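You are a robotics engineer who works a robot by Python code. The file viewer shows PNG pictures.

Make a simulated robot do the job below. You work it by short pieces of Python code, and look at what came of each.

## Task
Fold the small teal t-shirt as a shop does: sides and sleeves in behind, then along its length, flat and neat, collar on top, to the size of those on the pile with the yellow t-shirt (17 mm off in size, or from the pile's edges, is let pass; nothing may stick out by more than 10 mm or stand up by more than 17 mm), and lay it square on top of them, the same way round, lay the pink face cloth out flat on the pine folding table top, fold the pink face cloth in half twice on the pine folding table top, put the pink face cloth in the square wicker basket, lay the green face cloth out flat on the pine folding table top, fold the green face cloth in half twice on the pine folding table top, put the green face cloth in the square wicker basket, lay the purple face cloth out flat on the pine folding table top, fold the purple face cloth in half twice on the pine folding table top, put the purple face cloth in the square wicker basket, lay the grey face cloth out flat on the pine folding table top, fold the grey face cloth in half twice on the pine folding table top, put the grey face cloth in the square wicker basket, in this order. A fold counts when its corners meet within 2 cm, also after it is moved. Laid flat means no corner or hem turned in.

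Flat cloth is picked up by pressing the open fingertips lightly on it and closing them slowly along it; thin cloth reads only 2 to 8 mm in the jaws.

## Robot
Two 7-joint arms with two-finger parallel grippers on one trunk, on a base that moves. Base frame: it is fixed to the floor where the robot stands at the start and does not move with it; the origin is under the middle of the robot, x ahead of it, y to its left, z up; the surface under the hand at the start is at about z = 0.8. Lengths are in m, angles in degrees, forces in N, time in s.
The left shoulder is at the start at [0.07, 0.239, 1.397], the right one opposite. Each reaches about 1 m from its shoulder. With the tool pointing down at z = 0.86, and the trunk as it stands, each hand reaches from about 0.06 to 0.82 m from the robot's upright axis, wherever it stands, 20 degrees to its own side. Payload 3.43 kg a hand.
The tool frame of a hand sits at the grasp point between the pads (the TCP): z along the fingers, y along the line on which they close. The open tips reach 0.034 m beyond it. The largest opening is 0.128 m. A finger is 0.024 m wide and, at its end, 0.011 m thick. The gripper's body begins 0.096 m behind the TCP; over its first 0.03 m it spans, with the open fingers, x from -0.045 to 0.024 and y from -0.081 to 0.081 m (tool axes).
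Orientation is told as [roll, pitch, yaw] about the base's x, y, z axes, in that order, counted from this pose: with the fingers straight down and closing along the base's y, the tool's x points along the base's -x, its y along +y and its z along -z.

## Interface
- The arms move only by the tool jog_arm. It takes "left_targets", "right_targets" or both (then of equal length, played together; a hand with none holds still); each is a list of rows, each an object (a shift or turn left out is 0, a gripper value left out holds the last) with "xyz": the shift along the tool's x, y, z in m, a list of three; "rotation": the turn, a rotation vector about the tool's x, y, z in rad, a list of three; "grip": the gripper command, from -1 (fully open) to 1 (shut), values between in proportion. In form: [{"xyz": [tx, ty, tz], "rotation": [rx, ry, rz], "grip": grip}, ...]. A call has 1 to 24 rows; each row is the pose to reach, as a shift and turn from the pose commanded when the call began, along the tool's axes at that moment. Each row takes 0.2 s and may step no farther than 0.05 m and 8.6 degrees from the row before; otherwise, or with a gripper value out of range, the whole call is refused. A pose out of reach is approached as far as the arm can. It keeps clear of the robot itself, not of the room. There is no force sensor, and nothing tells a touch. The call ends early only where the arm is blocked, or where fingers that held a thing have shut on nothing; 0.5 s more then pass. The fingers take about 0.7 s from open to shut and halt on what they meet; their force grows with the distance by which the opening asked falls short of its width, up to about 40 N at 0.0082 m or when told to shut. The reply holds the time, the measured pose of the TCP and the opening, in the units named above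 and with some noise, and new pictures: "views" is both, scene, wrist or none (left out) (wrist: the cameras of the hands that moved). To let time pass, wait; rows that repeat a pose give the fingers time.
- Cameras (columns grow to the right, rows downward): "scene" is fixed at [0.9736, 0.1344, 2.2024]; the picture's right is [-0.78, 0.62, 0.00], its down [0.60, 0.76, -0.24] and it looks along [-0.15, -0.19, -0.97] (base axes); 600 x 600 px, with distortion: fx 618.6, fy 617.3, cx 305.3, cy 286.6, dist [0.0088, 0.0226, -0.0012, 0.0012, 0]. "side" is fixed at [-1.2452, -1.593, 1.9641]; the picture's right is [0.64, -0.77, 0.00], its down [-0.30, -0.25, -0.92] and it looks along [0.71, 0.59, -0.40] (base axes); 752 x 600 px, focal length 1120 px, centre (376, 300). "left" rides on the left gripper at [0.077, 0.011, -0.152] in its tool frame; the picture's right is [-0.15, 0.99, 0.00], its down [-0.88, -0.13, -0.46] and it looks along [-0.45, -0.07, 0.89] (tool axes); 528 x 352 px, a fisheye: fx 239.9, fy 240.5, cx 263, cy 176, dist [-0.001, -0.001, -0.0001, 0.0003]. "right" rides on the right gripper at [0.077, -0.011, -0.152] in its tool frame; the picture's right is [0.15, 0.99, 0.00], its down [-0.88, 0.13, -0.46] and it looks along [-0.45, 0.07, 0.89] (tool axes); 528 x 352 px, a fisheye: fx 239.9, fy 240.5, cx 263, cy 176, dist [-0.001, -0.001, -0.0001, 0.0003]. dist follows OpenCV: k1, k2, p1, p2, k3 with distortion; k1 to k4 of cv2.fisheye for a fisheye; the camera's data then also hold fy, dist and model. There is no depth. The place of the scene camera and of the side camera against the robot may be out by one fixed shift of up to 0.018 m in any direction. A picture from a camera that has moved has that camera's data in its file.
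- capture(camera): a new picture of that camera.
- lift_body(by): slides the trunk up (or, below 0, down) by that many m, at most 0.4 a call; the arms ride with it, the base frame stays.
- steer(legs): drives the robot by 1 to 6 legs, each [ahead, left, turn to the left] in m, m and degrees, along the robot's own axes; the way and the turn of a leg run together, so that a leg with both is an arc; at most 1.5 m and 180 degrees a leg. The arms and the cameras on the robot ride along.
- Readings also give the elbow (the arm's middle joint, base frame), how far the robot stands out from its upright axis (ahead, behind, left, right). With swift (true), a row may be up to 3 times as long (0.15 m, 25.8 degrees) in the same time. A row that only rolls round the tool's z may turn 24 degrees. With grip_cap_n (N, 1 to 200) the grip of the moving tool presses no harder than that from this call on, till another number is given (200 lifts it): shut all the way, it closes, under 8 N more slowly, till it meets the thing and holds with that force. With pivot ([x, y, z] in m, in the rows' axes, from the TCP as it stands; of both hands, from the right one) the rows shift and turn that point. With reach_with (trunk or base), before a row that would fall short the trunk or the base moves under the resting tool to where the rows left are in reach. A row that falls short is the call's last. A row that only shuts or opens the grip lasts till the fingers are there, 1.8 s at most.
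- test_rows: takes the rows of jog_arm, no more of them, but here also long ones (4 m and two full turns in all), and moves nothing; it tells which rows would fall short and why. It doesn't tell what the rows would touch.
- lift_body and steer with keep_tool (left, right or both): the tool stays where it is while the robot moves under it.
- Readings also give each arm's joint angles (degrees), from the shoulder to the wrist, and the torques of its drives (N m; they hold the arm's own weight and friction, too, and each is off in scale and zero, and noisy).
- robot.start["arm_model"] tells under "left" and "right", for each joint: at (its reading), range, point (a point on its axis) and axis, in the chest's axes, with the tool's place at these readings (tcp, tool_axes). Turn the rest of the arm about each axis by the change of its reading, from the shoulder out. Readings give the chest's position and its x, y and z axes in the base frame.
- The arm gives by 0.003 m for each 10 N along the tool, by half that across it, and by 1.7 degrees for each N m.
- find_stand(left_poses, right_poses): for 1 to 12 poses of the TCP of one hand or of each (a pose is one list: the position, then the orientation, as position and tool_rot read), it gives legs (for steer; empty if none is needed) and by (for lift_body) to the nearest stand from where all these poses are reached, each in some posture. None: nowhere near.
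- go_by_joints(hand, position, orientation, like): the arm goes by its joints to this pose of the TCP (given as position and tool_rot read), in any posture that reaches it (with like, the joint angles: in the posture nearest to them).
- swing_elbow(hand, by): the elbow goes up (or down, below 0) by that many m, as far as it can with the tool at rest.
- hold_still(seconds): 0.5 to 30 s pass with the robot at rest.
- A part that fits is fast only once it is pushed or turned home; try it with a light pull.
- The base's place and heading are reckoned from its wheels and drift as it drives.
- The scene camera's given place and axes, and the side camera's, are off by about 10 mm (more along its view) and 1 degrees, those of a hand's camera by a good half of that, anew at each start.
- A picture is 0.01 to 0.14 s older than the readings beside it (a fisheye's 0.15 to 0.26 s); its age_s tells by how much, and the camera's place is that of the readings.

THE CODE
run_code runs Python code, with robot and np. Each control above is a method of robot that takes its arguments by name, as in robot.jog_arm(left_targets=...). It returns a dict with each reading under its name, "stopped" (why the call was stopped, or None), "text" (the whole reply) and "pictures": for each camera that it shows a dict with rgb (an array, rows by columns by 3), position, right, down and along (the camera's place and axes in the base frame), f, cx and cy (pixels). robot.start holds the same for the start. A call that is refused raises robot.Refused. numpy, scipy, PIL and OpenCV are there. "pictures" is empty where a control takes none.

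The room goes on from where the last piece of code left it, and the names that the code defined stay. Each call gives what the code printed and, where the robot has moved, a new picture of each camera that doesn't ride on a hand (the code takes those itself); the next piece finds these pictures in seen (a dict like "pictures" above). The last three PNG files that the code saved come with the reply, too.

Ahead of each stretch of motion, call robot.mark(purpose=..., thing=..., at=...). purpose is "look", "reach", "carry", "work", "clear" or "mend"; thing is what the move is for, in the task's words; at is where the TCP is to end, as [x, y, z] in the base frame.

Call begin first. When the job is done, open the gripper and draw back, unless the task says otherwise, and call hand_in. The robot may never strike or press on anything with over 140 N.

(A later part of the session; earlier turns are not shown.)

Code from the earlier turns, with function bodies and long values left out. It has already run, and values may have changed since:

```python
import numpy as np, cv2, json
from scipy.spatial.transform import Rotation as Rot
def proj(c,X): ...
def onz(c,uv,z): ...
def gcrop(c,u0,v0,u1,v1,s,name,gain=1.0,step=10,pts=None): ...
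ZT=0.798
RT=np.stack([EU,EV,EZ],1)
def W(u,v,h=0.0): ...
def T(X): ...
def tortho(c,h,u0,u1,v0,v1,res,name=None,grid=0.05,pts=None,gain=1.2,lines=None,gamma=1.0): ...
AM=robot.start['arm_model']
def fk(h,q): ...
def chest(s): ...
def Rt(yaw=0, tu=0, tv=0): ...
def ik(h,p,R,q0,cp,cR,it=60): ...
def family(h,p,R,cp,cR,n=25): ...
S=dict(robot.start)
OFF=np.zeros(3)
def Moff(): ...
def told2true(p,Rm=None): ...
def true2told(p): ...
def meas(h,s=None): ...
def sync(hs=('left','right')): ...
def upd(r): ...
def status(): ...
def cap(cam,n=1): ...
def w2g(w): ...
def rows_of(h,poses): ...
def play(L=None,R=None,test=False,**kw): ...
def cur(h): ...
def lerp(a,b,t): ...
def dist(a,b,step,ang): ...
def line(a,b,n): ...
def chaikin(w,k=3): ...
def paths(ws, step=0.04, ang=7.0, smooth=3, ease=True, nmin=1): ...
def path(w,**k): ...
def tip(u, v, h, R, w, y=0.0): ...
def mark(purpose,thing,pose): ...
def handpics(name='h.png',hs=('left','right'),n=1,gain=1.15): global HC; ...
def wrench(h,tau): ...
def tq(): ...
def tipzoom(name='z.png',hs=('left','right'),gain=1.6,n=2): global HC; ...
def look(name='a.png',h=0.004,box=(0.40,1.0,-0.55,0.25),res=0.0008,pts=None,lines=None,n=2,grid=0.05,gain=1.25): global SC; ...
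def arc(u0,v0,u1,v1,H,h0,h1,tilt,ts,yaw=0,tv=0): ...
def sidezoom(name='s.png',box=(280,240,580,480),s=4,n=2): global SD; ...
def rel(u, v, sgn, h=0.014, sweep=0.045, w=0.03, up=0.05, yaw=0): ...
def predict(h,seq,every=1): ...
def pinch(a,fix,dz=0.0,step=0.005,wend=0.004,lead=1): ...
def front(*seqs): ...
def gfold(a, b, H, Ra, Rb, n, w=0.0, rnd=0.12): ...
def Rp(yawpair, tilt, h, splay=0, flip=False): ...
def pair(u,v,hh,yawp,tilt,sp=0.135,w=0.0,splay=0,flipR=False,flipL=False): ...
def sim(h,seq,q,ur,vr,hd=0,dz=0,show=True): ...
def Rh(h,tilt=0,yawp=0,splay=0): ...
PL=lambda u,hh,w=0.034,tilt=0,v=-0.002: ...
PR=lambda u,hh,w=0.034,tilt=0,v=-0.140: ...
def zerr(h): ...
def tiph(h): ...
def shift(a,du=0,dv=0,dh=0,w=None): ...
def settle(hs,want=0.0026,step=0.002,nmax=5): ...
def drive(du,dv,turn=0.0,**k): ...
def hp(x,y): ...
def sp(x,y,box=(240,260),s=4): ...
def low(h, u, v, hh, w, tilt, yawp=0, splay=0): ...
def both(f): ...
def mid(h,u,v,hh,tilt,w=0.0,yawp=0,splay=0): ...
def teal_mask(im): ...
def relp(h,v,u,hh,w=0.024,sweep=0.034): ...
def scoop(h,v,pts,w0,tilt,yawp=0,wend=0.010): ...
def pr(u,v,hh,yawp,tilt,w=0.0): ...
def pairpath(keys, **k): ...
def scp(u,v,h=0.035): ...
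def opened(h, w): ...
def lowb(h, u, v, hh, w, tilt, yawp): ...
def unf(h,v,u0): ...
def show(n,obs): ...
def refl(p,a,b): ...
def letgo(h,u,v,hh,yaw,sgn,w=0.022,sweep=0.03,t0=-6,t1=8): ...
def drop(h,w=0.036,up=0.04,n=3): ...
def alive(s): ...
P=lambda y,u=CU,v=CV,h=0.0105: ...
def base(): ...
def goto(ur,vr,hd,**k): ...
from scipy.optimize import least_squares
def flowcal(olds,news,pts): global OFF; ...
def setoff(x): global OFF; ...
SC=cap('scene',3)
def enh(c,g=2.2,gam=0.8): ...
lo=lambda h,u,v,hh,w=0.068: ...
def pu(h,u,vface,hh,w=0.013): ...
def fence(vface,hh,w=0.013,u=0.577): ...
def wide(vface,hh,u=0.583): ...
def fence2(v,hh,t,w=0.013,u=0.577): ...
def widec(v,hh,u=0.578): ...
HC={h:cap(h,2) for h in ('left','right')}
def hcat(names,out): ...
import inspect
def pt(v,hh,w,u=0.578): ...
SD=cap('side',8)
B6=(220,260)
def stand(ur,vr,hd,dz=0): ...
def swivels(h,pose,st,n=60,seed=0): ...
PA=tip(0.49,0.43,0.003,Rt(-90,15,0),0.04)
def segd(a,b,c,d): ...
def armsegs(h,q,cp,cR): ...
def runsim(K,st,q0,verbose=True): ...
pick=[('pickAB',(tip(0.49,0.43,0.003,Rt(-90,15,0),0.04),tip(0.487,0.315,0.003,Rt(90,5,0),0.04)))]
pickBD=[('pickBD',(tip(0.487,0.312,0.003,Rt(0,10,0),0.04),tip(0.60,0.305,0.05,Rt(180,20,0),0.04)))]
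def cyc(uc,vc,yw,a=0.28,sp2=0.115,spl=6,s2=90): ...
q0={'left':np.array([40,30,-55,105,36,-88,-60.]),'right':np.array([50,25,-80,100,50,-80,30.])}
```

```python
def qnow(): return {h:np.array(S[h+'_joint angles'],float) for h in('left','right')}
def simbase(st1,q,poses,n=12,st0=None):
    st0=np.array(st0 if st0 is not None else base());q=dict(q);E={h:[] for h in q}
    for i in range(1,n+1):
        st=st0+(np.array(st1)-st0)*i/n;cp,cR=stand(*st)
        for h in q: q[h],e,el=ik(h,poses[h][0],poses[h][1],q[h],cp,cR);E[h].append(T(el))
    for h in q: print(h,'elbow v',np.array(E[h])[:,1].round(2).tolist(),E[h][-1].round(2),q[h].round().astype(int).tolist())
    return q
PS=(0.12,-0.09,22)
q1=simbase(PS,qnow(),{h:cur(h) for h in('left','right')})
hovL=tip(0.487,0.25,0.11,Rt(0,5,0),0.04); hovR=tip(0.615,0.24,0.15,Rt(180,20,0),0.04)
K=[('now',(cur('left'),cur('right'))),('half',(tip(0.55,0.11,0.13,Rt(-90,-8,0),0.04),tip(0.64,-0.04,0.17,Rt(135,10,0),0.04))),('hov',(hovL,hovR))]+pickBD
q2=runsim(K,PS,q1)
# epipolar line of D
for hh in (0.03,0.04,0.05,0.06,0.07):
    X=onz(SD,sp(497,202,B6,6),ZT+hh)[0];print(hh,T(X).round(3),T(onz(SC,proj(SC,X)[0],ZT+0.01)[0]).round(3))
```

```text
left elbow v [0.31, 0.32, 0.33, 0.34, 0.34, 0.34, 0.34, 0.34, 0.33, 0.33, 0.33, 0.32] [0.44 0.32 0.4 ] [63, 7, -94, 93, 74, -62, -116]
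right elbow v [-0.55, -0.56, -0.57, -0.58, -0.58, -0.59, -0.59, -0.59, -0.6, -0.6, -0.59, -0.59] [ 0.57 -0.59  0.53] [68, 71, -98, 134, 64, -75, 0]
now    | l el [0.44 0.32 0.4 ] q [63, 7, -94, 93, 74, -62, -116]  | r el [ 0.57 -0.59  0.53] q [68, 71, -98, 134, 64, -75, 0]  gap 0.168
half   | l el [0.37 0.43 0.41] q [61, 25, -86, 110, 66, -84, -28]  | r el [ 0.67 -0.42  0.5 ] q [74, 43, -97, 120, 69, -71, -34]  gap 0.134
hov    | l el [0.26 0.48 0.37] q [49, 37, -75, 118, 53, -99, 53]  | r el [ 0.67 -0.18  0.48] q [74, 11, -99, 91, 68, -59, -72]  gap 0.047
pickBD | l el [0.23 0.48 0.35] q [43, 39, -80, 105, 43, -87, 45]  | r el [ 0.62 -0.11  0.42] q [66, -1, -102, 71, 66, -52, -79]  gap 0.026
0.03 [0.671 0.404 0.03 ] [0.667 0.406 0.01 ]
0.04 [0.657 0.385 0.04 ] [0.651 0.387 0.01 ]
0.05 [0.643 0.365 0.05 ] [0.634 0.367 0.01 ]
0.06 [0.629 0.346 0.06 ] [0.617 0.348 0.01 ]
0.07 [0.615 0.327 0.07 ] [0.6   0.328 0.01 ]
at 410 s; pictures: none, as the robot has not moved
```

```python
PS=(0.11,-0.05,18)
q1=simbase(PS,qnow(),{h:cur(h) for h in('left','right')})
q2=runsim(K,PS,q1)
for nm,ps in K[1:]:
    o=swivels('left',ps[0],PS,n=40);print(nm)
    for e,q in o[:12:2]: print('  ',e.round(2),q.round().astype(int).tolist())
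```

```text
left elbow v [0.31, 0.32, 0.33, 0.34, 0.34, 0.34, 0.34, 0.34, 0.34, 0.34, 0.33, 0.33] [0.46 0.33 0.4 ] [63, 6, -94, 92, 72, -61, -112]
right elbow v [-0.54, -0.55, -0.56, -0.57, -0.58, -0.58, -0.58, -0.59, -0.59, -0.59, -0.59, -0.58] [ 0.52 -0.58  0.54] [69, 71, -98, 131, 66, -74, -9]
now    | l el [0.46 0.33 0.4 ] q [63, 6, -94, 92, 72, -61, -112]  | r el [ 0.52 -0.58  0.54] q [69, 71, -98, 131, 66, -74, -9]  gap 0.168
half   | l el [0.39 0.45 0.4 ] q [59, 24, -84, 111, 65, -86, -23]  | r el [ 0.64 -0.42  0.51] q [74, 44, -97, 118, 70, -70, -40]  gap 0.134
hov    | l el [0.29 0.5  0.35] q [46, 36, -73, 120, 52, -102, 58]  | r el [ 0.66 -0.18  0.48] q [74, 11, -99, 93, 68, -60, -76]  gap 0.047
pickBD | l el [0.25 0.5  0.33] q [40, 38, -78, 107, 42, -90, 50]  | r el [ 0.61 -0.11  0.41] q [65, 0, -102, 73, 66, -53, -81]  gap 0.026
half
   [0.32 0.35 0.26] [33, 13, -49, 111, 44, -113, -43]
   [0.33 0.38 0.29] [39, 18, -58, 111, 51, -107, -37]
   [0.34 0.39 0.3 ] [41, 19, -61, 111, 53, -104, -35]
   [0.34 0.4  0.3 ] [42, 19, -62, 111, 54, -103, -34]
   [0.35 0.41 0.32] [45, 21, -66, 111, 56, -100, -32]
   [0.36 0.42 0.33] [46, 21, -68, 111, 57, -99, -31]
hov
   [0.25 0.45 0.28] [31, 29, -52, 120, 42, -115, 45]
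   [0.25 0.45 0.28] [31, 30, -53, 120, 42, -114, 46]
   [0.25 0.45 0.28] [32, 30, -53, 120, 42, -114, 46]
   [0.26 0.46 0.3 ] [35, 32, -58, 120, 45, -111, 49]
   [0.27 0.48 0.32] [39, 34, -63, 120, 48, -108, 53]
   [0.28 0.49 0.33] [42, 35, -67, 120, 50, -105, 55]
pickBD
   [0.16 0.3  0.19] [8, 12, -22, 107, 5, -111, 5]
   [0.16 0.32 0.19] [8, 14, -24, 107, 7, -110, 7]
   [0.19 0.42 0.24] [19, 29, -46, 107, 25, -104, 29]
   [0.2  0.44 0.26] [22, 31, -51, 107, 28, -102, 33]
   [0.2  0.45 0.27] [25, 33, -55, 107, 31, -101, 36]
   [0.21 0.46 0.28] [27, 34, -59, 107, 33, -99, 39]
at 410 s; pictures: none, as the robot has not moved
```

```python
def ride(pose,st0,st1):
    c0,R0_=stand(*st0);c1,R1_=stand(*st1);return (c1+R1_@R0_.T@(pose[0]-c0),R1_@R0_.T@pose[1],pose[2])
b0=base();ST1=(0.066,-0.17,-20);PS=(0.04,-0.09,22)
pp={h:ride(cur(h),b0,ST1) for h in('left','right')};print({h:T(pp[h][0]).round(3) for h in pp})
cp,cR=stand(*ST1);print('elbow',T(cp+cR@fk('left',qnow()['left'])[2][3]))
q1=simbase(PS,qnow(),pp,st0=ST1)
hovL=tip(0.487,0.255,0.09,Rt(0,5,-8),0.04); hovR=tip(0.615,0.25,0.15,Rt(180,22,0),0.04)
pickBD=[('pickBD',(tip(0.487,0.312,0.003,Rt(0,0,0),0.04),tip(0.605,0.318,0.055,Rt(180,22,0),0.04)))]
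K=[('now',(pp['left'],pp['right'])),('half',(tip(0.50,0.17,0.11,Rt(-85,-5,-8),0.04),tip(0.64,0.04,0.17,Rt(140,12,0),0.04))),('hov',(hovL,hovR))]+pickBD
q2=runsim(K,PS,q1)
```

```text
{'left': array([0.539, 0.08 , 0.141]), 'right': array([ 0.593, -0.107,  0.194])}
elbow [0.3953254  0.41900013 0.56118634]
left elbow v [0.43, 0.44, 0.44, 0.45, 0.45, 0.45, 0.45, 0.45, 0.44, 0.44, 0.43, 0.43] [0.3  0.43 0.42] [63, 24, -92, 98, 74, -58, -113]
right elbow v [-0.42, -0.43, -0.43, -0.43, -0.43, -0.44, -0.44, -0.44, -0.44, -0.44, -0.44, -0.44] [ 0.58 -0.44  0.5 ] [73, 46, -96, 116, 71, -79, -12]
now    | l el [0.3  0.43 0.42] q [63, 24, -92, 98, 74, -58, -113]  | r el [ 0.58 -0.44  0.5 ] q [73, 46, -96, 116, 71, -79, -12]  gap 0.168
half   | l el [0.25 0.46 0.4 ] q [58, 30, -84, 109, 57, -80, -29]  | r el [ 0.61 -0.35  0.5 ] q [75, 34, -94, 100, 75, -68, -50]  gap 0.158
hov    | l el [0.19 0.45 0.34] q [45, 33, -69, 109, 44, -94, 45]  | r el [ 0.59 -0.18  0.47] q [73, 11, -95, 79, 75, -57, -88]  gap 0.074
pickBD | l el [0.18 0.45 0.33] q [43, 33, -68, 89, 52, -83, 29]  | r el [ 0.53 -0.09  0.42] q [65, -2, -96, 54, 75, -50, -99]  gap 0.040
at 410 s; pictures: none, as the robot has not moved
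```

```python
PS=(0.04,-0.11,22); ST1=(0.066,-0.175,-20)
mark('reach','pink face cloth',tip(0.487,0.312,0.003,Rt(0,0,0),0.04))
goto(*ST1); status()
goto(*PS,keep_tool='both'); status()
handpics(n=2)
```

```text
base [  0.0686  -0.1769 -20.5087] None
left tcp [0.5412 0.07   0.1412] err [0. 0. 0.] ori [-163.1  -23.9   -7.1] w 0.04 elbow [0.4  0.41 0.56] q [47, 87, -94, 128, 57, -31, -94]
right tcp [ 0.5919 -0.1174  0.1949] err [0. 0. 0.] ori [ 1.056e+02  0.000e+00 -1.000e-01] w 0.0368 elbow [ 0.46 -0.43  0.48] q [73, -14, -97, 78, 75, -83, -32]
t 411.3 stopped None chest z 1.3962
base [ 0.0421 -0.1075 20.4913] None
left tcp [0.5455 0.0559 0.1413] err [0. 0. 0.] ori [-164.6  -24.1   -6.5] w 0.04 elbow [0.3  0.41 0.42] q [64, 25, -91, 99, 74, -59, -114]
right tcp [ 0.5914 -0.1327  0.195 ] err [0. 0. 0.] ori [ 1.042e+02 -1.000e-01 -0.000e+00] w 0.0368 elbow [ 0.58 -0.47  0.5 ] q [73, 46, -95, 116, 71, -80, -10]
t 417.9 stopped None chest z 1.3963
at 418 s; pictures: scene, side, h.png
```

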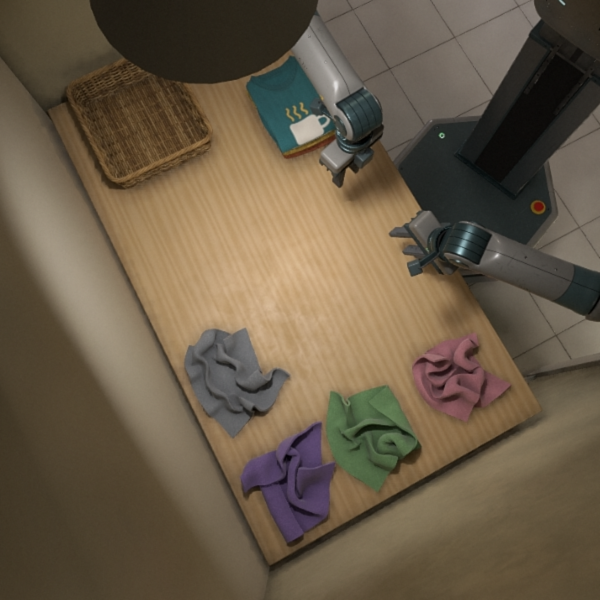

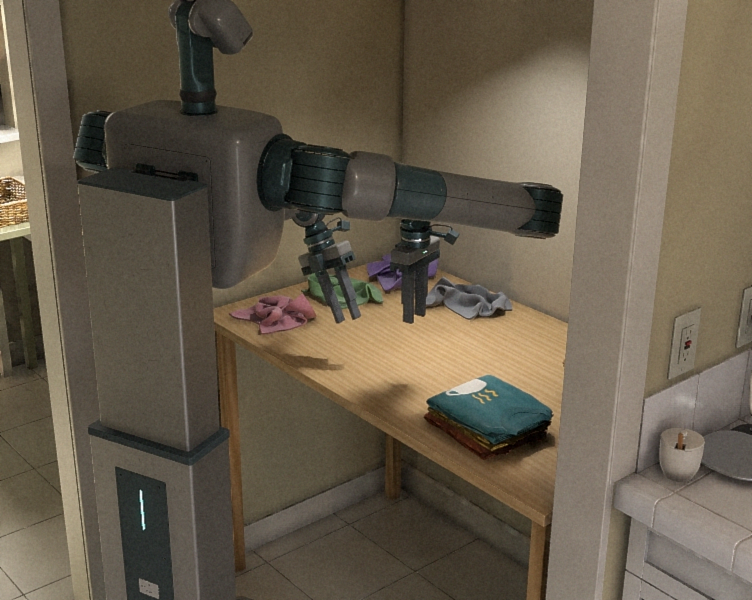

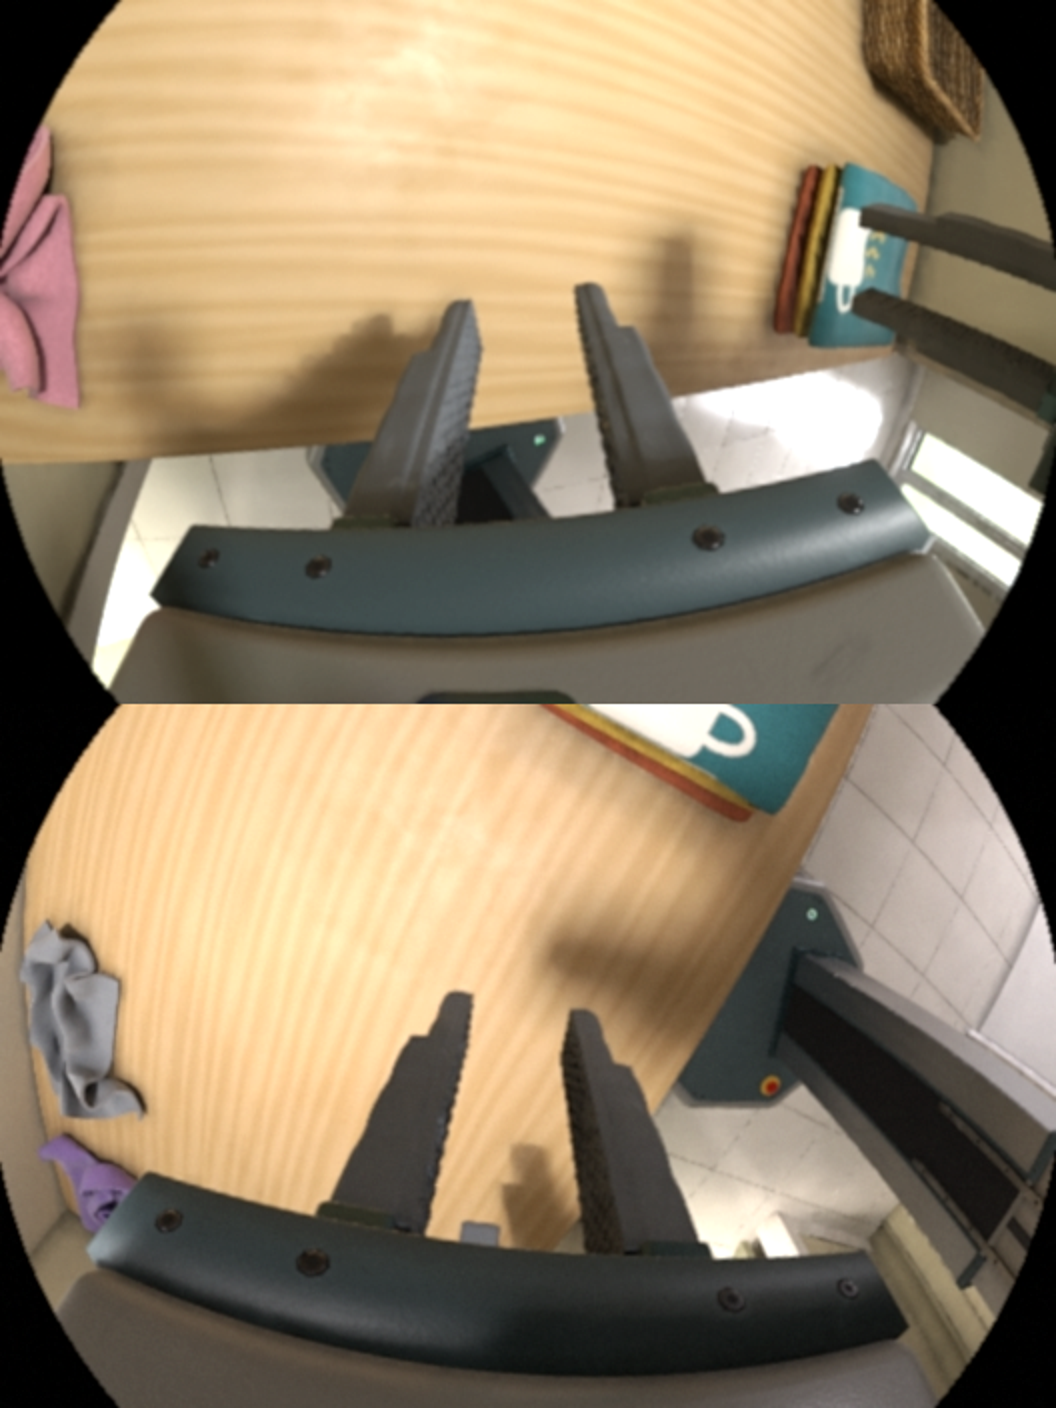

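```python
def landcal(obs,apply=True):
    A=np.array([W(*x) for h,px,x in obs]);Bq=np.array([true2told(onz(HC[h],px,ZT+x[2])[0]) for h,px,x in obs])
    f=lambda x:((Rot.from_euler('z',x[2]).apply(A)+[x[0],x[1],0])-Bq)[:,:2].ravel()
    s=least_squares(f,OFF,loss='soft_l1',f_scale=0.002);print('OFF',s.x[:2].round(4),np.degrees(s.x[2]).round(2),'res mm',(f(s.x)*1000).round(1))
    if apply: setoff(s.x)
    return s.x
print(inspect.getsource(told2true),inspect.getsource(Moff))
obs=[('left',hp(79,408),(0.4733,0.3057,0.0076)),('right',hp(119,980),(0.936,0.047,0.004)),('right',hp(727,731),(0.5426,-0.3003,0.0636)),('left',hp(846,297),(0.5426,-0.3003,0.0636))]
for h,px,x in obs: print(T(onz(HC[h],px,ZT+x[2])[0]).round(4),x)
for h,px in [('left',hp(150,457)),('left',hp(700,394)),('right',hp(800,866)),('right',hp(640,1134))]: print('edge',T(onz(HC[h],px,ZT+0.001)[0]).round(4))
x=landcal(obs,False)
```

```text
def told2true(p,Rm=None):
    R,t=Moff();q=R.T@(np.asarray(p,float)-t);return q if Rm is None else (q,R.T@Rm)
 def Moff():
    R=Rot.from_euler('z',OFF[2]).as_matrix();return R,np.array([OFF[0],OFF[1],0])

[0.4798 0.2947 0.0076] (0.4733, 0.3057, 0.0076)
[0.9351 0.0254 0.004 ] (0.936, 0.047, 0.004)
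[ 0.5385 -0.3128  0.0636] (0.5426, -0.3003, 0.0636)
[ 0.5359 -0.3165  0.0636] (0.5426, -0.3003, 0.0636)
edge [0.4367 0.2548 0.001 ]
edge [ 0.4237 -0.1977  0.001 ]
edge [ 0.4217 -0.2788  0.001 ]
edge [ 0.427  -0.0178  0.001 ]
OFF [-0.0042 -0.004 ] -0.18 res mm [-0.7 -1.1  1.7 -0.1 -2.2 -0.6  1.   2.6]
at 418 s; pictures: none, as the robot has not moved
```

```python
setoff(x); print(base())
hovL=tip(0.487,0.275,0.075,Rt(0,3,-4),0.04); hovR=tip(0.620,0.255,0.135,Rt(180,20,0),0.04)
L,R=paths([[cur('left'),tip(0.50,0.17,0.11,Rt(-85,-5,-6),0.04),hovL],[cur('right'),tip(0.635,0.03,0.17,Rt(140,12,0),0.04),hovR]],step=0.045,ang=8.0)
print(len(L));predict('left',L);predict('right',R);play(L,R,test=True)
```

```text
(np.float64(0.0442291282561021), np.float64(-0.10390551788959605), np.float64(21.6328758354704))
22
left elbow v range 0.42 0.46 h min 0.36 end [0.19 0.45 0.36] q [47, 36, -70, 103, 51, -89, 40] res 0.0002
right elbow v range -0.44 -0.16 h min 0.47 end [ 0.58 -0.16  0.47] q [72, 6, -95, 71, 76, -58, -92] res 0.0002
test 22 rows: every row is in reach
at 418 s; pictures: scene, side
```

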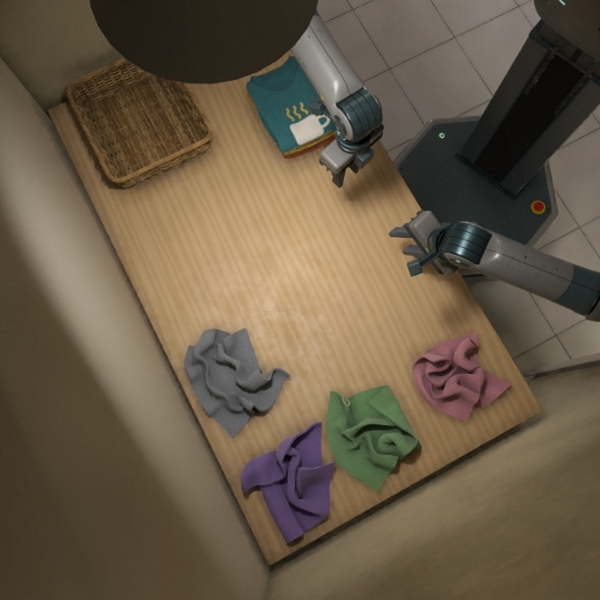

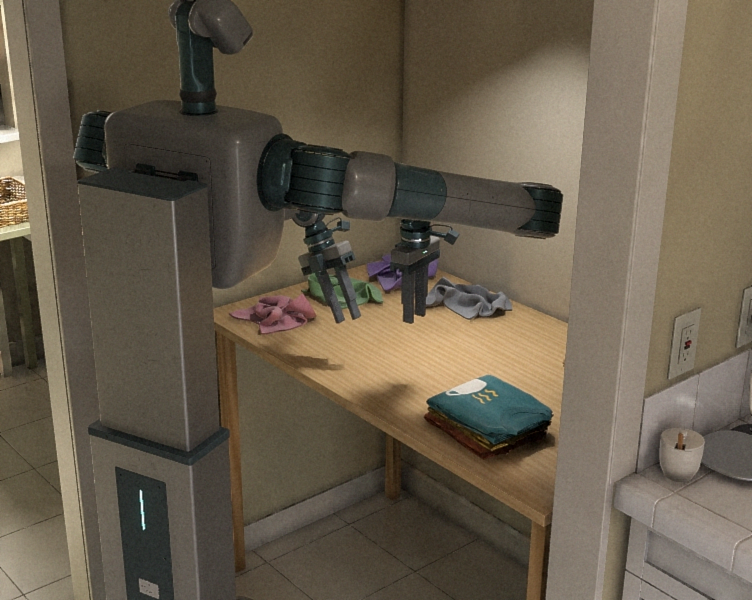

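```python
mark('reach','pink face cloth',tip(0.487,0.312,0.003,Rt(0,0,0),0.04))
play(L,R); status(); handpics(n=2,gain=1.3)
```

```text
left tcp [0.4838 0.2741 0.1085] err [-0.8  0.9 -0.4] ori [ 0.1  2.9 -3.9] w 0.04 elbow [0.19 0.45 0.36] q [46, 36, -69, 104, 50, -90, 40]
right tcp [0.6203 0.2451 0.1668] err [ 0.3  1.7 -0.1] ori [-1.799e+02  2.000e+01 -1.000e-01] w 0.04 elbow [ 0.58 -0.17  0.46] q [72, 7, -94, 72, 75, -59, -91]
t 422.8 stopped None chest z 1.3961
at 423 s; pictures: scene, side, h.png
```

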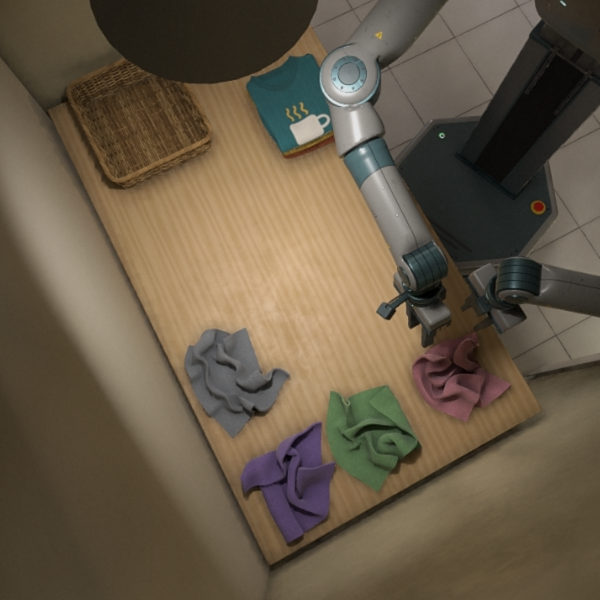

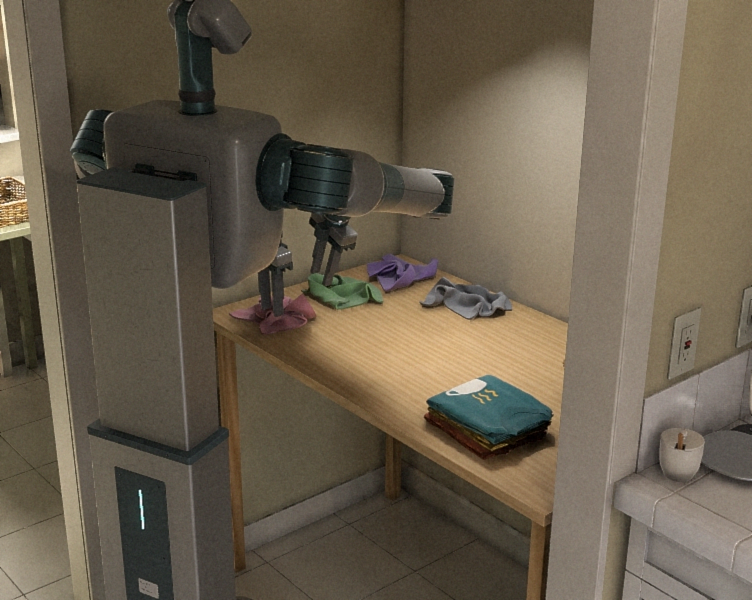

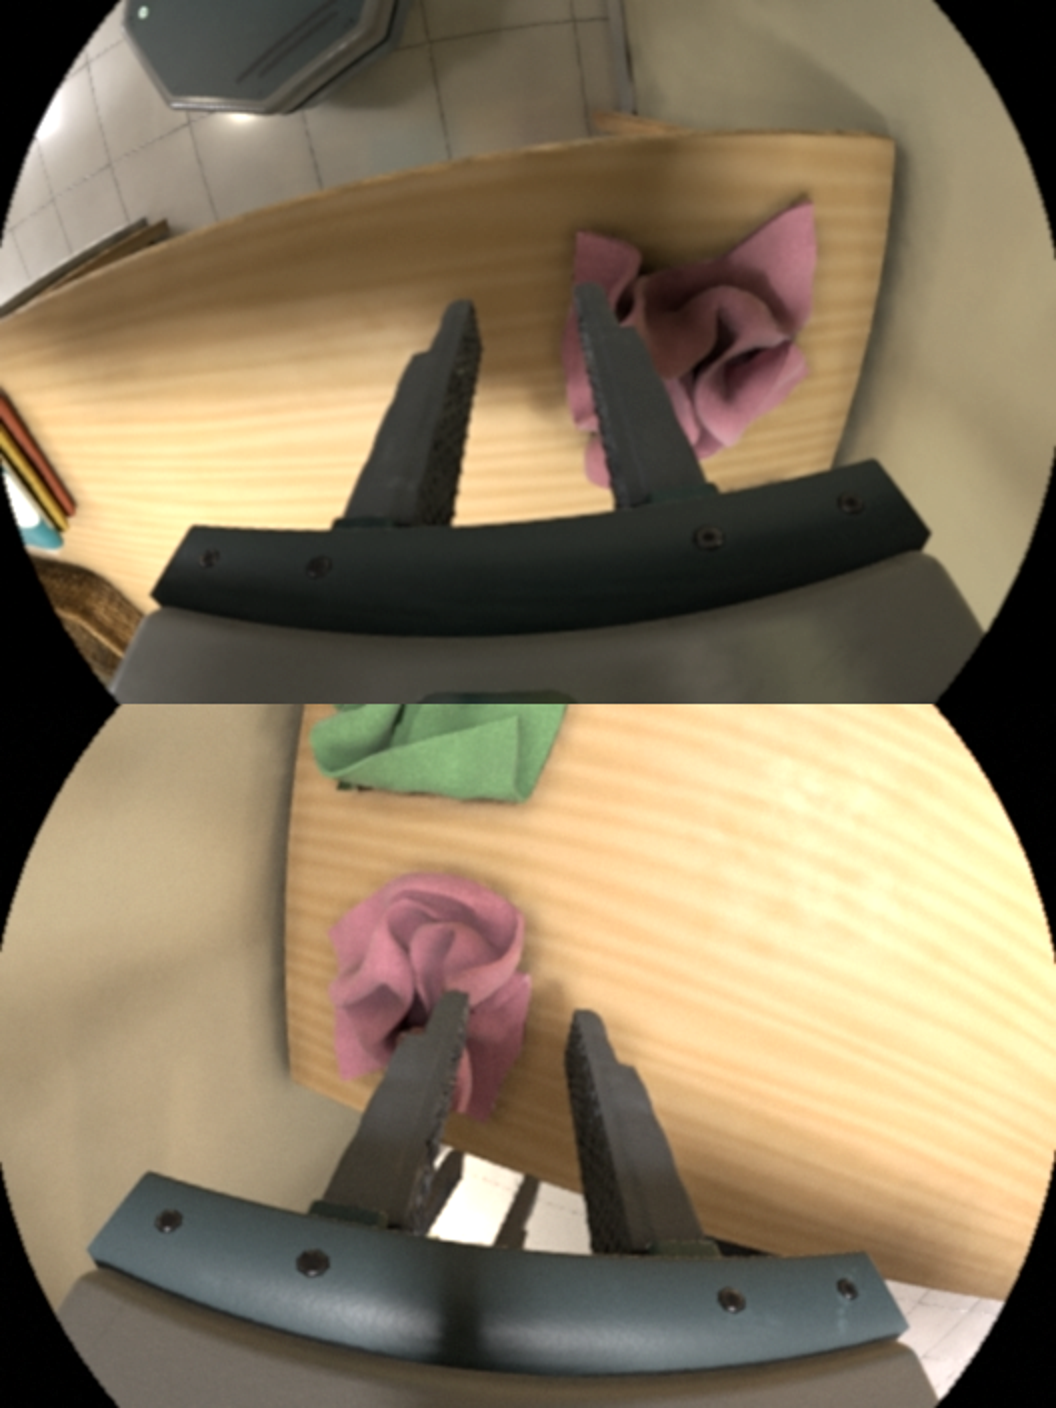

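```python
HC={h:cap(h,5) for h in('left','right')};SC=cap('scene',6);SD=cap('side',6)
gcrop(HC['right'],150,70,290,220,7,'a.png',1.25,10)
gcrop(HC['left'],260,85,420,255,6,'b.png',1.7,10)
gcrop(SD,222,280,330,342,10,'s.png',1.6,10)
print(show('B',[(HC['left'],hp(577,231)),(HC['right'],hp(486,1121))]))
for hh in (0.05,0.06,0.07,0.08):
    X=onz(SD,sp(497,202,B6,6),ZT+hh)[0];print(hh,T(X).round(3),proj(HC['right'],X)[0].round(1),proj(HC['left'],X)[0].round(1))
```

```text
B [0.4758 0.3075 0.0043] [0.0008 0.0008]
[0.47576372 0.30751735 0.00427122]
0.05 [0.643 0.365 0.05 ] [201.6  98.4] [346.  245.3]
0.06 [0.629 0.346 0.06 ] [209.4 113.4] [334.9 246.8]
0.07 [0.615 0.327 0.07 ] [218.1 130. ] [322.  248.3]
0.08 [0.601 0.307 0.08 ] [227.7 148.2] [307.2 249.8]
at 423 s; pictures: a.png, b.png, s.png
```

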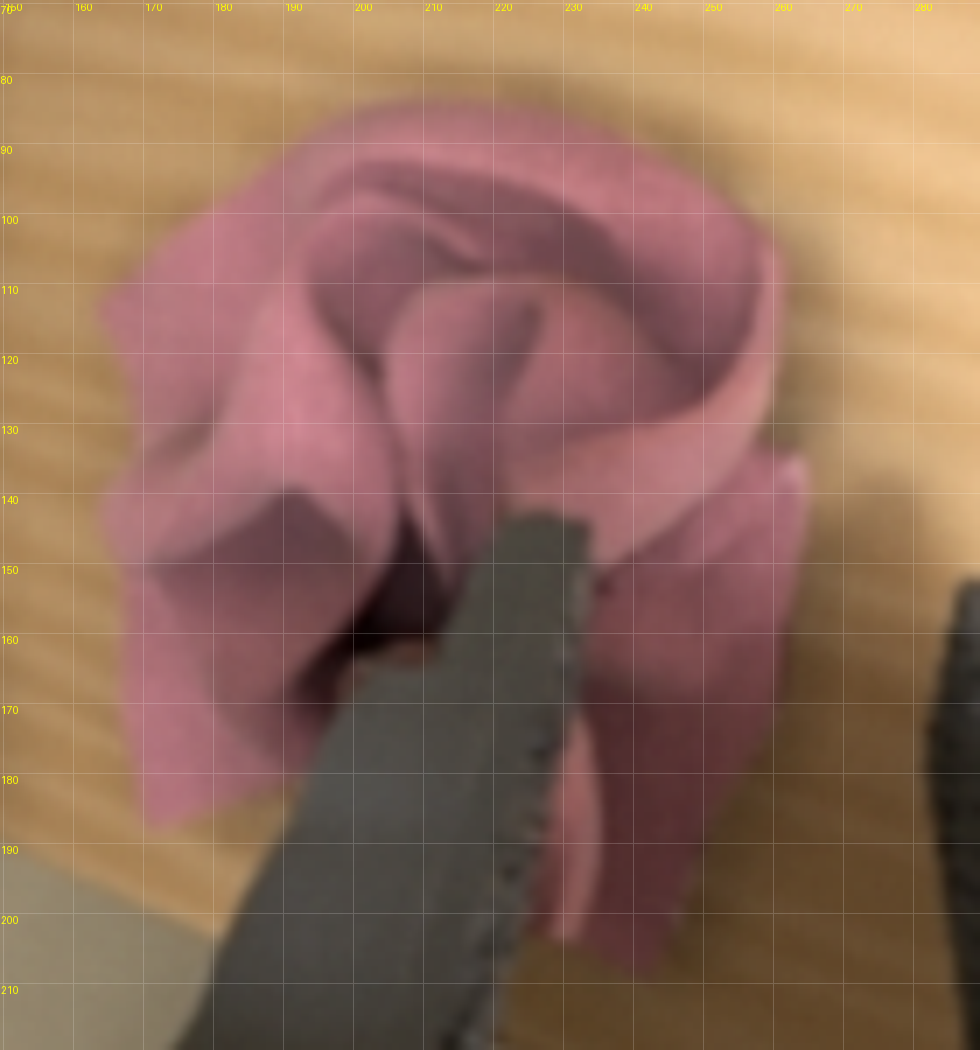

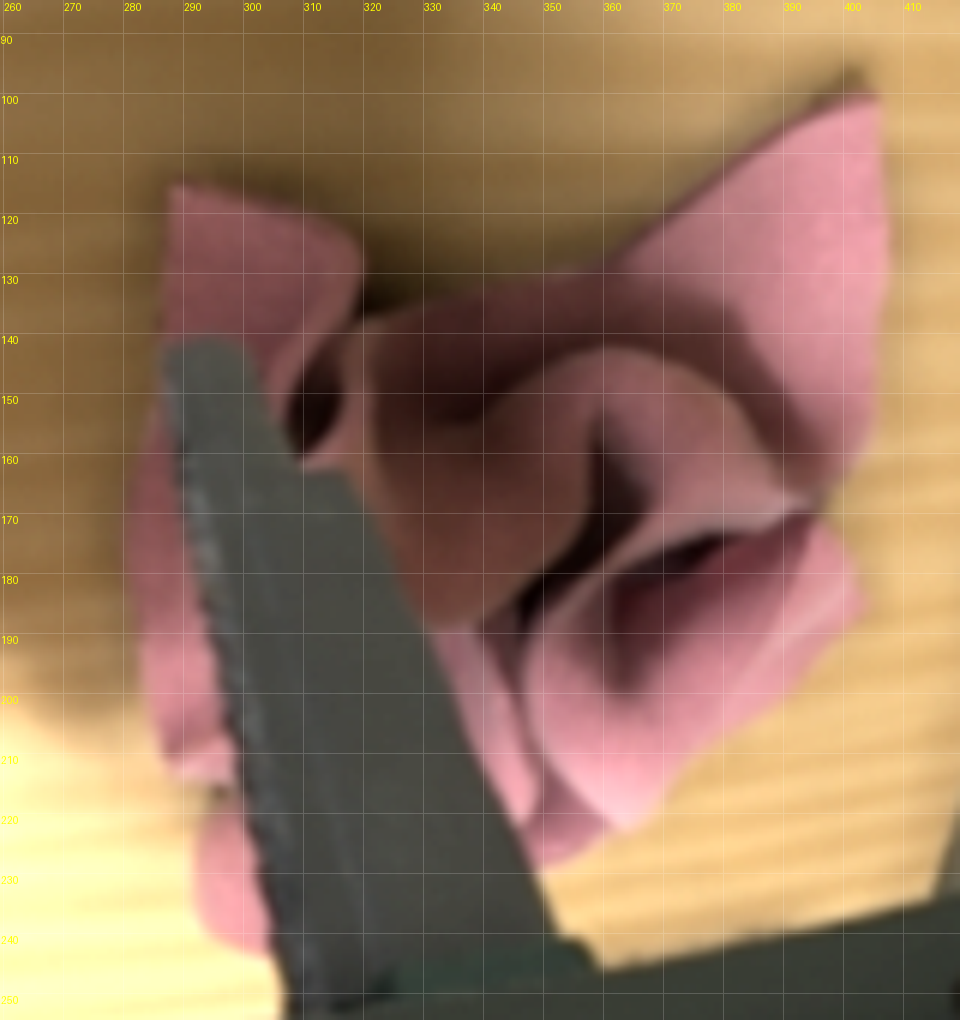

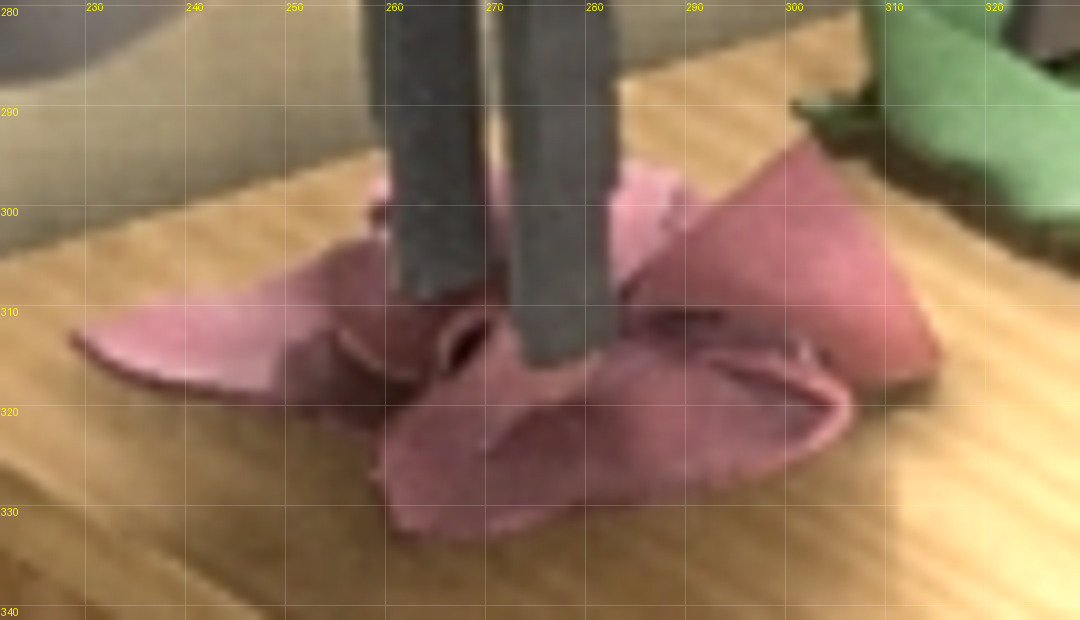

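```python
Lc,Rc_=HC['left'],HC['right']
show('hole',[(Lc,(311,153)),(SD,(267.5,314.5))])
show('hole top',[(Lc,(309,161)),(SD,(270,311.5))])
show('rise',[(Lc,(319.5,127)),(SD,(258.5,326)),(SC,scp(0.487,0.334,0.01))])
show('hem1',[(Rc_,(260,108)),(SD,(315.5,314.5))])
show('D',[(Rc_,(221,133)),(SD,(302.3,293))])
show('loop R',[(Rc_,(264,136)),(SD,(306,320)),(Lc,(287,212))])
for px in [(287,115),(300,118),(312,121),(319,127),(312,140),(305,150),(286,140),(283,160),(280,175)]: print(px,T(onz(Lc,px,ZT+0.004)[0]).round(4))
tortho(Lc,0.004,0.45,0.56,0.27,0.38,0.00012,'a.png',grid=0.01,gain=2.3)
```

```text
hole [0.5038 0.3223 0.0437] [0.0006 0.0006]
hole top [0.5082 0.3181 0.0518] [0.0002 0.0002]
rise [0.4878 0.3371 0.0131] [0.0036 0.003  0.0031]
hem1 [0.6374 0.3014 0.0127] [0.0008 0.0008]
D [0.6125 0.3223 0.0721] [0.0008 0.0008]
loop R [0.6012 0.2927 0.0103] [0.0028 0.0013 0.0017]
(287, 115) [0.4756 0.3071 0.004 ]
(300, 118) [0.4809 0.3208 0.004 ]
(312, 121) [0.4861 0.3339 0.004 ]
(319, 127) [0.4942 0.3415 0.004 ]
(312, 140) [0.5088 0.3326 0.004 ]
(305, 150) [0.5201 0.3237 0.004 ]
(286, 140) [0.5043 0.303  0.004 ]
(283, 160) [0.5287 0.297  0.004 ]
(280, 175) [0.5482 0.2914 0.004 ]
at 423 s; pictures: a.png
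```

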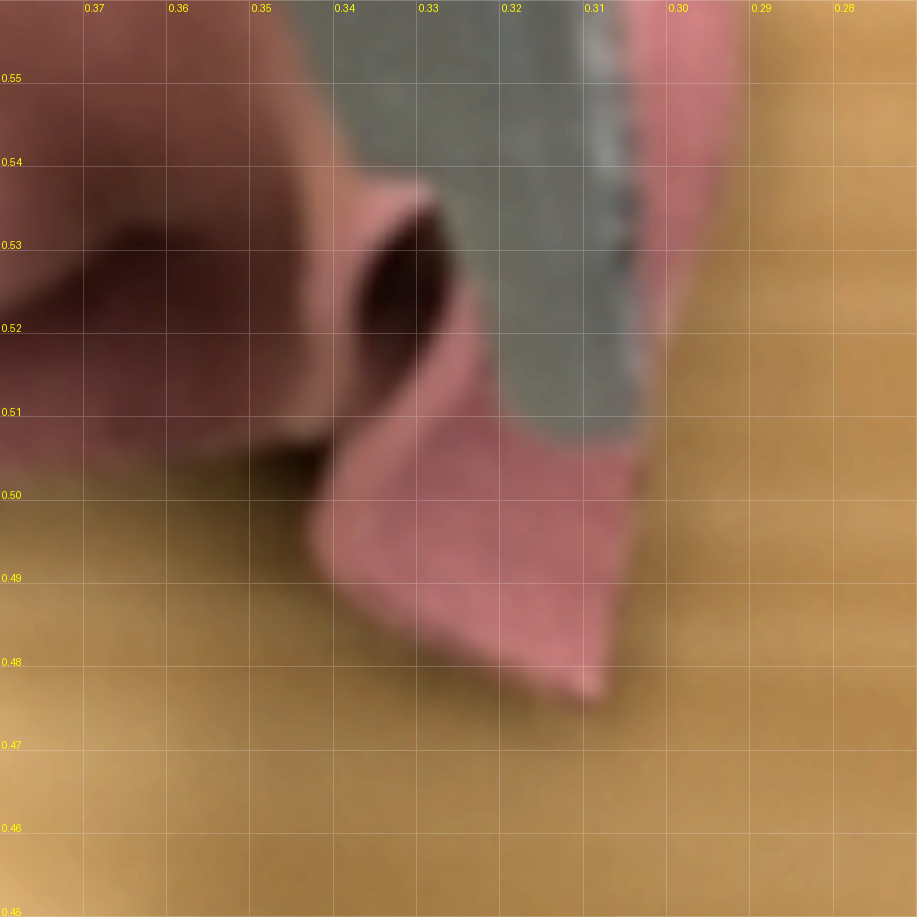

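```python
RB=Rt(-17,0,0); RD=Rt(180,18,0)
gB=tip(0.4895,0.3195,0.0015,RB,0.034); gD=tip(0.610,0.312,0.044,RD,0.055)
L=path([cur('left'),tip(0.480,0.278,0.035,RB,0.034),tip(0.480,0.281,0.009,RB,0.034),tip(0.4895,0.3195,0.008,RB,0.034)],step=0.018)+[tip(0.4895,0.3195,0.004,RB,0.034),gB]
R=path([cur('right'),tip(0.610,0.312,0.105,RD,0.055),gD],step=0.018)
print(len(L),len(R));predict('left',L);predict('right',R);r=play(L,R,test=True)
if 'every row is in reach' in r['text']:
    mark('reach','pink face cloth',gB);play(L,R);status();print(tiph('left'),zerr('left'));handpics(n=2,gain=1.5);sidezoom(box=(222,270,330,345),s=9)
```

```text
9 8
left elbow v range 0.45 0.45 h min 0.35 end [0.19 0.45 0.35] q [46, 35, -73, 88, 56, -79, 11] res 0.0001
right elbow v range -0.16 -0.07 h min 0.42 end [ 0.51 -0.07  0.42] q [65, -8, -95, 44, 78, -54, -105] res 0.0002
test 9 rows: every row is in reach
left tcp [0.4889 0.3208 0.0385] err [-0.6  1.3  3. ] ori [-17.2   0.1  -0.3] w 0.0339 elbow [0.19 0.45 0.36] q [47, 36, -73, 89, 55, -80, 12]
right tcp [0.6095 0.3029 0.0758] err [-0.5  1.4 -0.5] ori [-179.8   18.1   -0. ] w 0.0528 elbow [ 0.51 -0.08  0.42] q [64, -8, -94, 45, 76, -54, -104]
t 425.2 stopped None chest z 1.3965
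0.004500414278008291 0.0030000000000000027
at 425 s; pictures: scene, side, h.png, s.png
```

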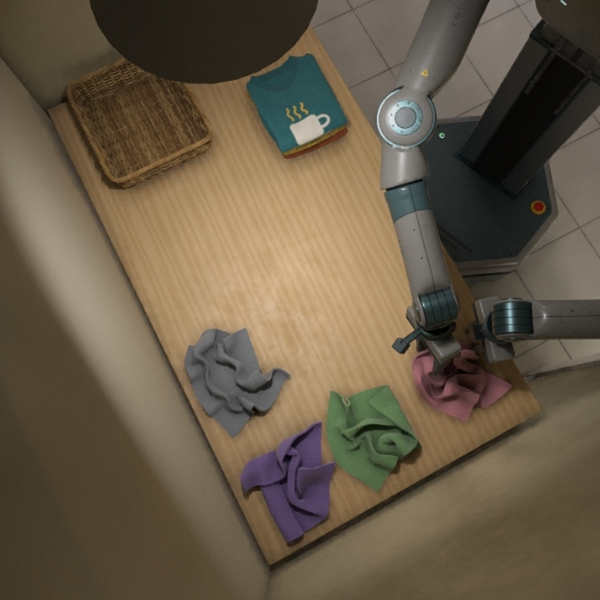

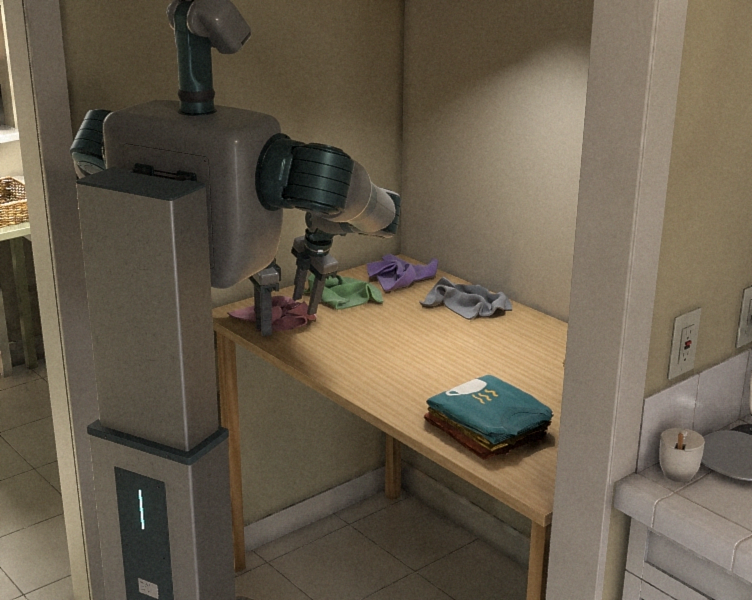

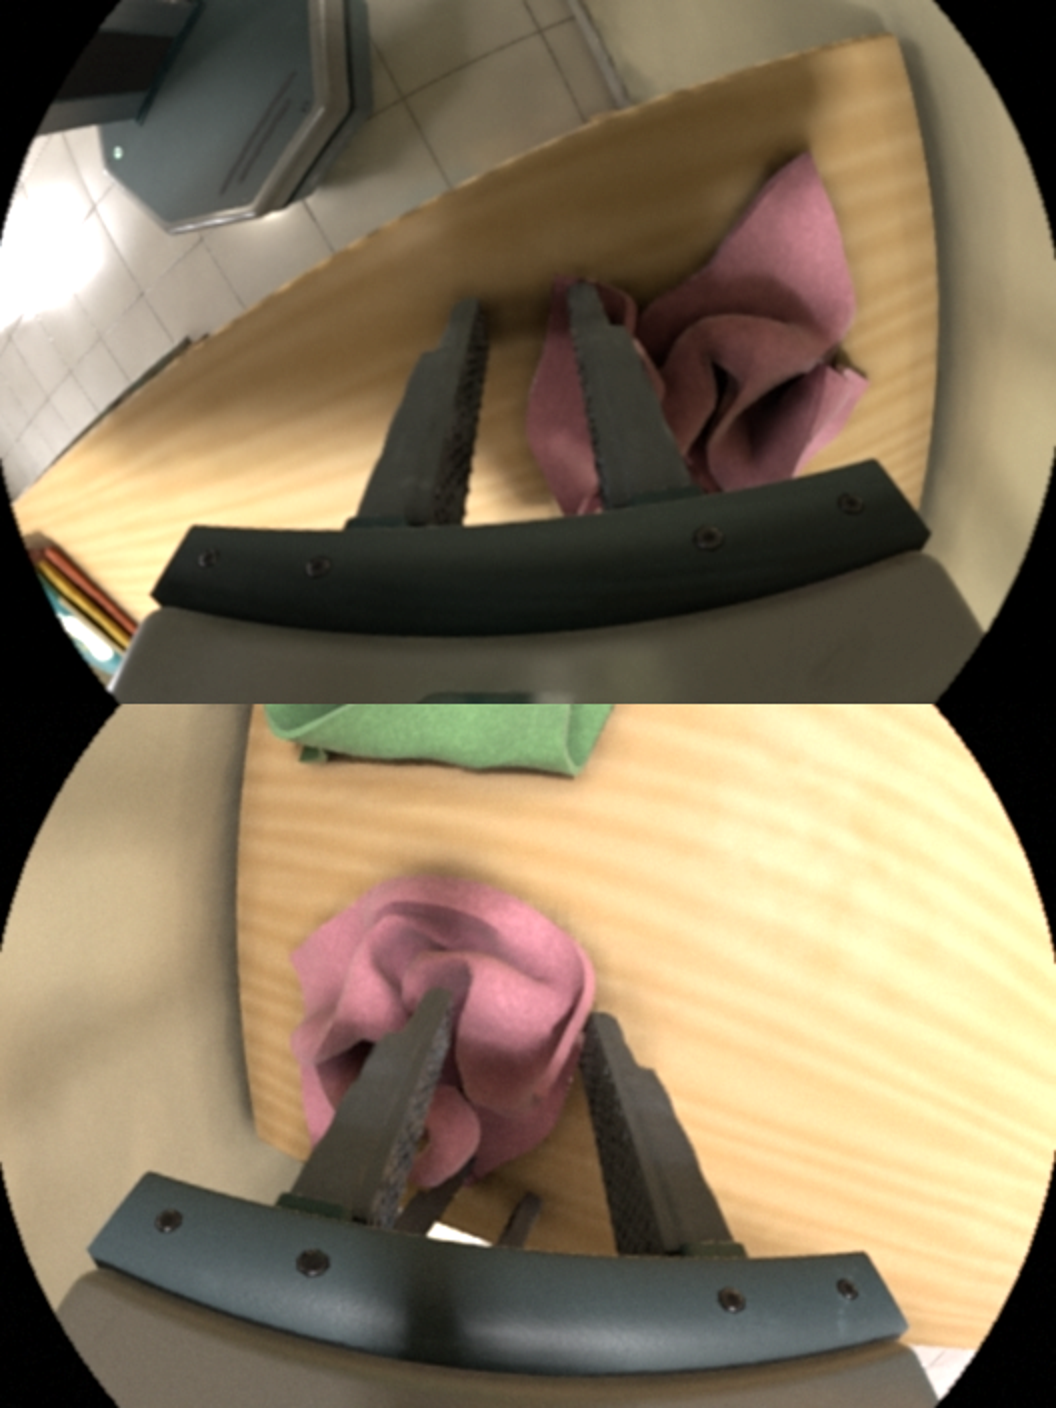

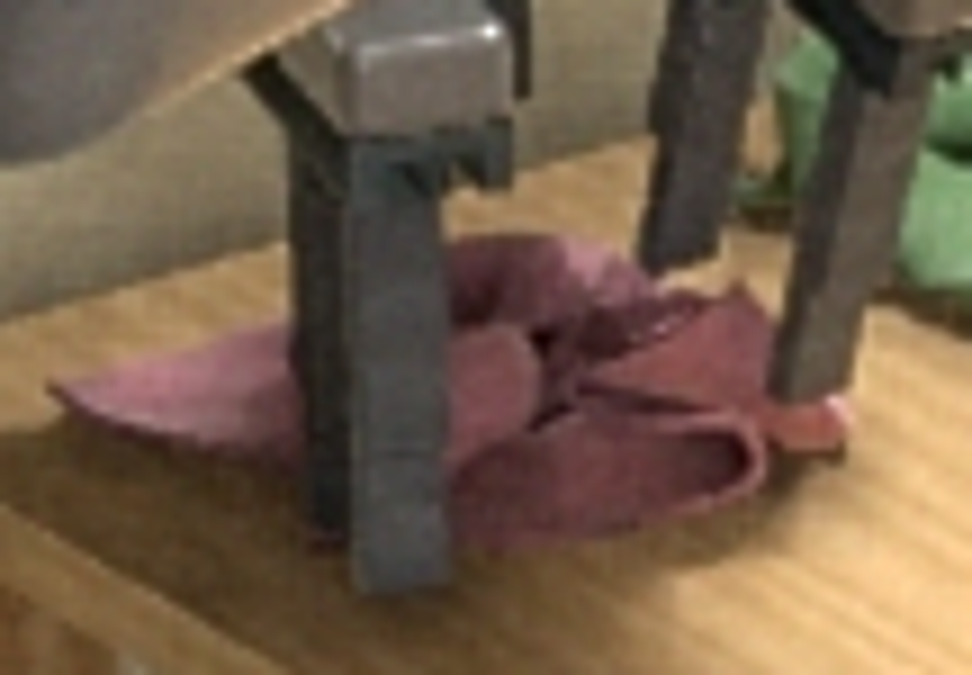

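```python
HC={h:cap(h,6) for h in('left','right')};SC=cap('scene',6);SD=cap('side',8)
gcrop(HC['right'],180,100,330,270,6,'a.png',1.5,10)
gcrop(HC['left'],215,115,345,265,7,'b.png',2.2,10)
gcrop(SD,245,285,325,342,13,'s.png',1.9,10)
```

```text
at 425 s; pictures: a.png, b.png, s.png
```

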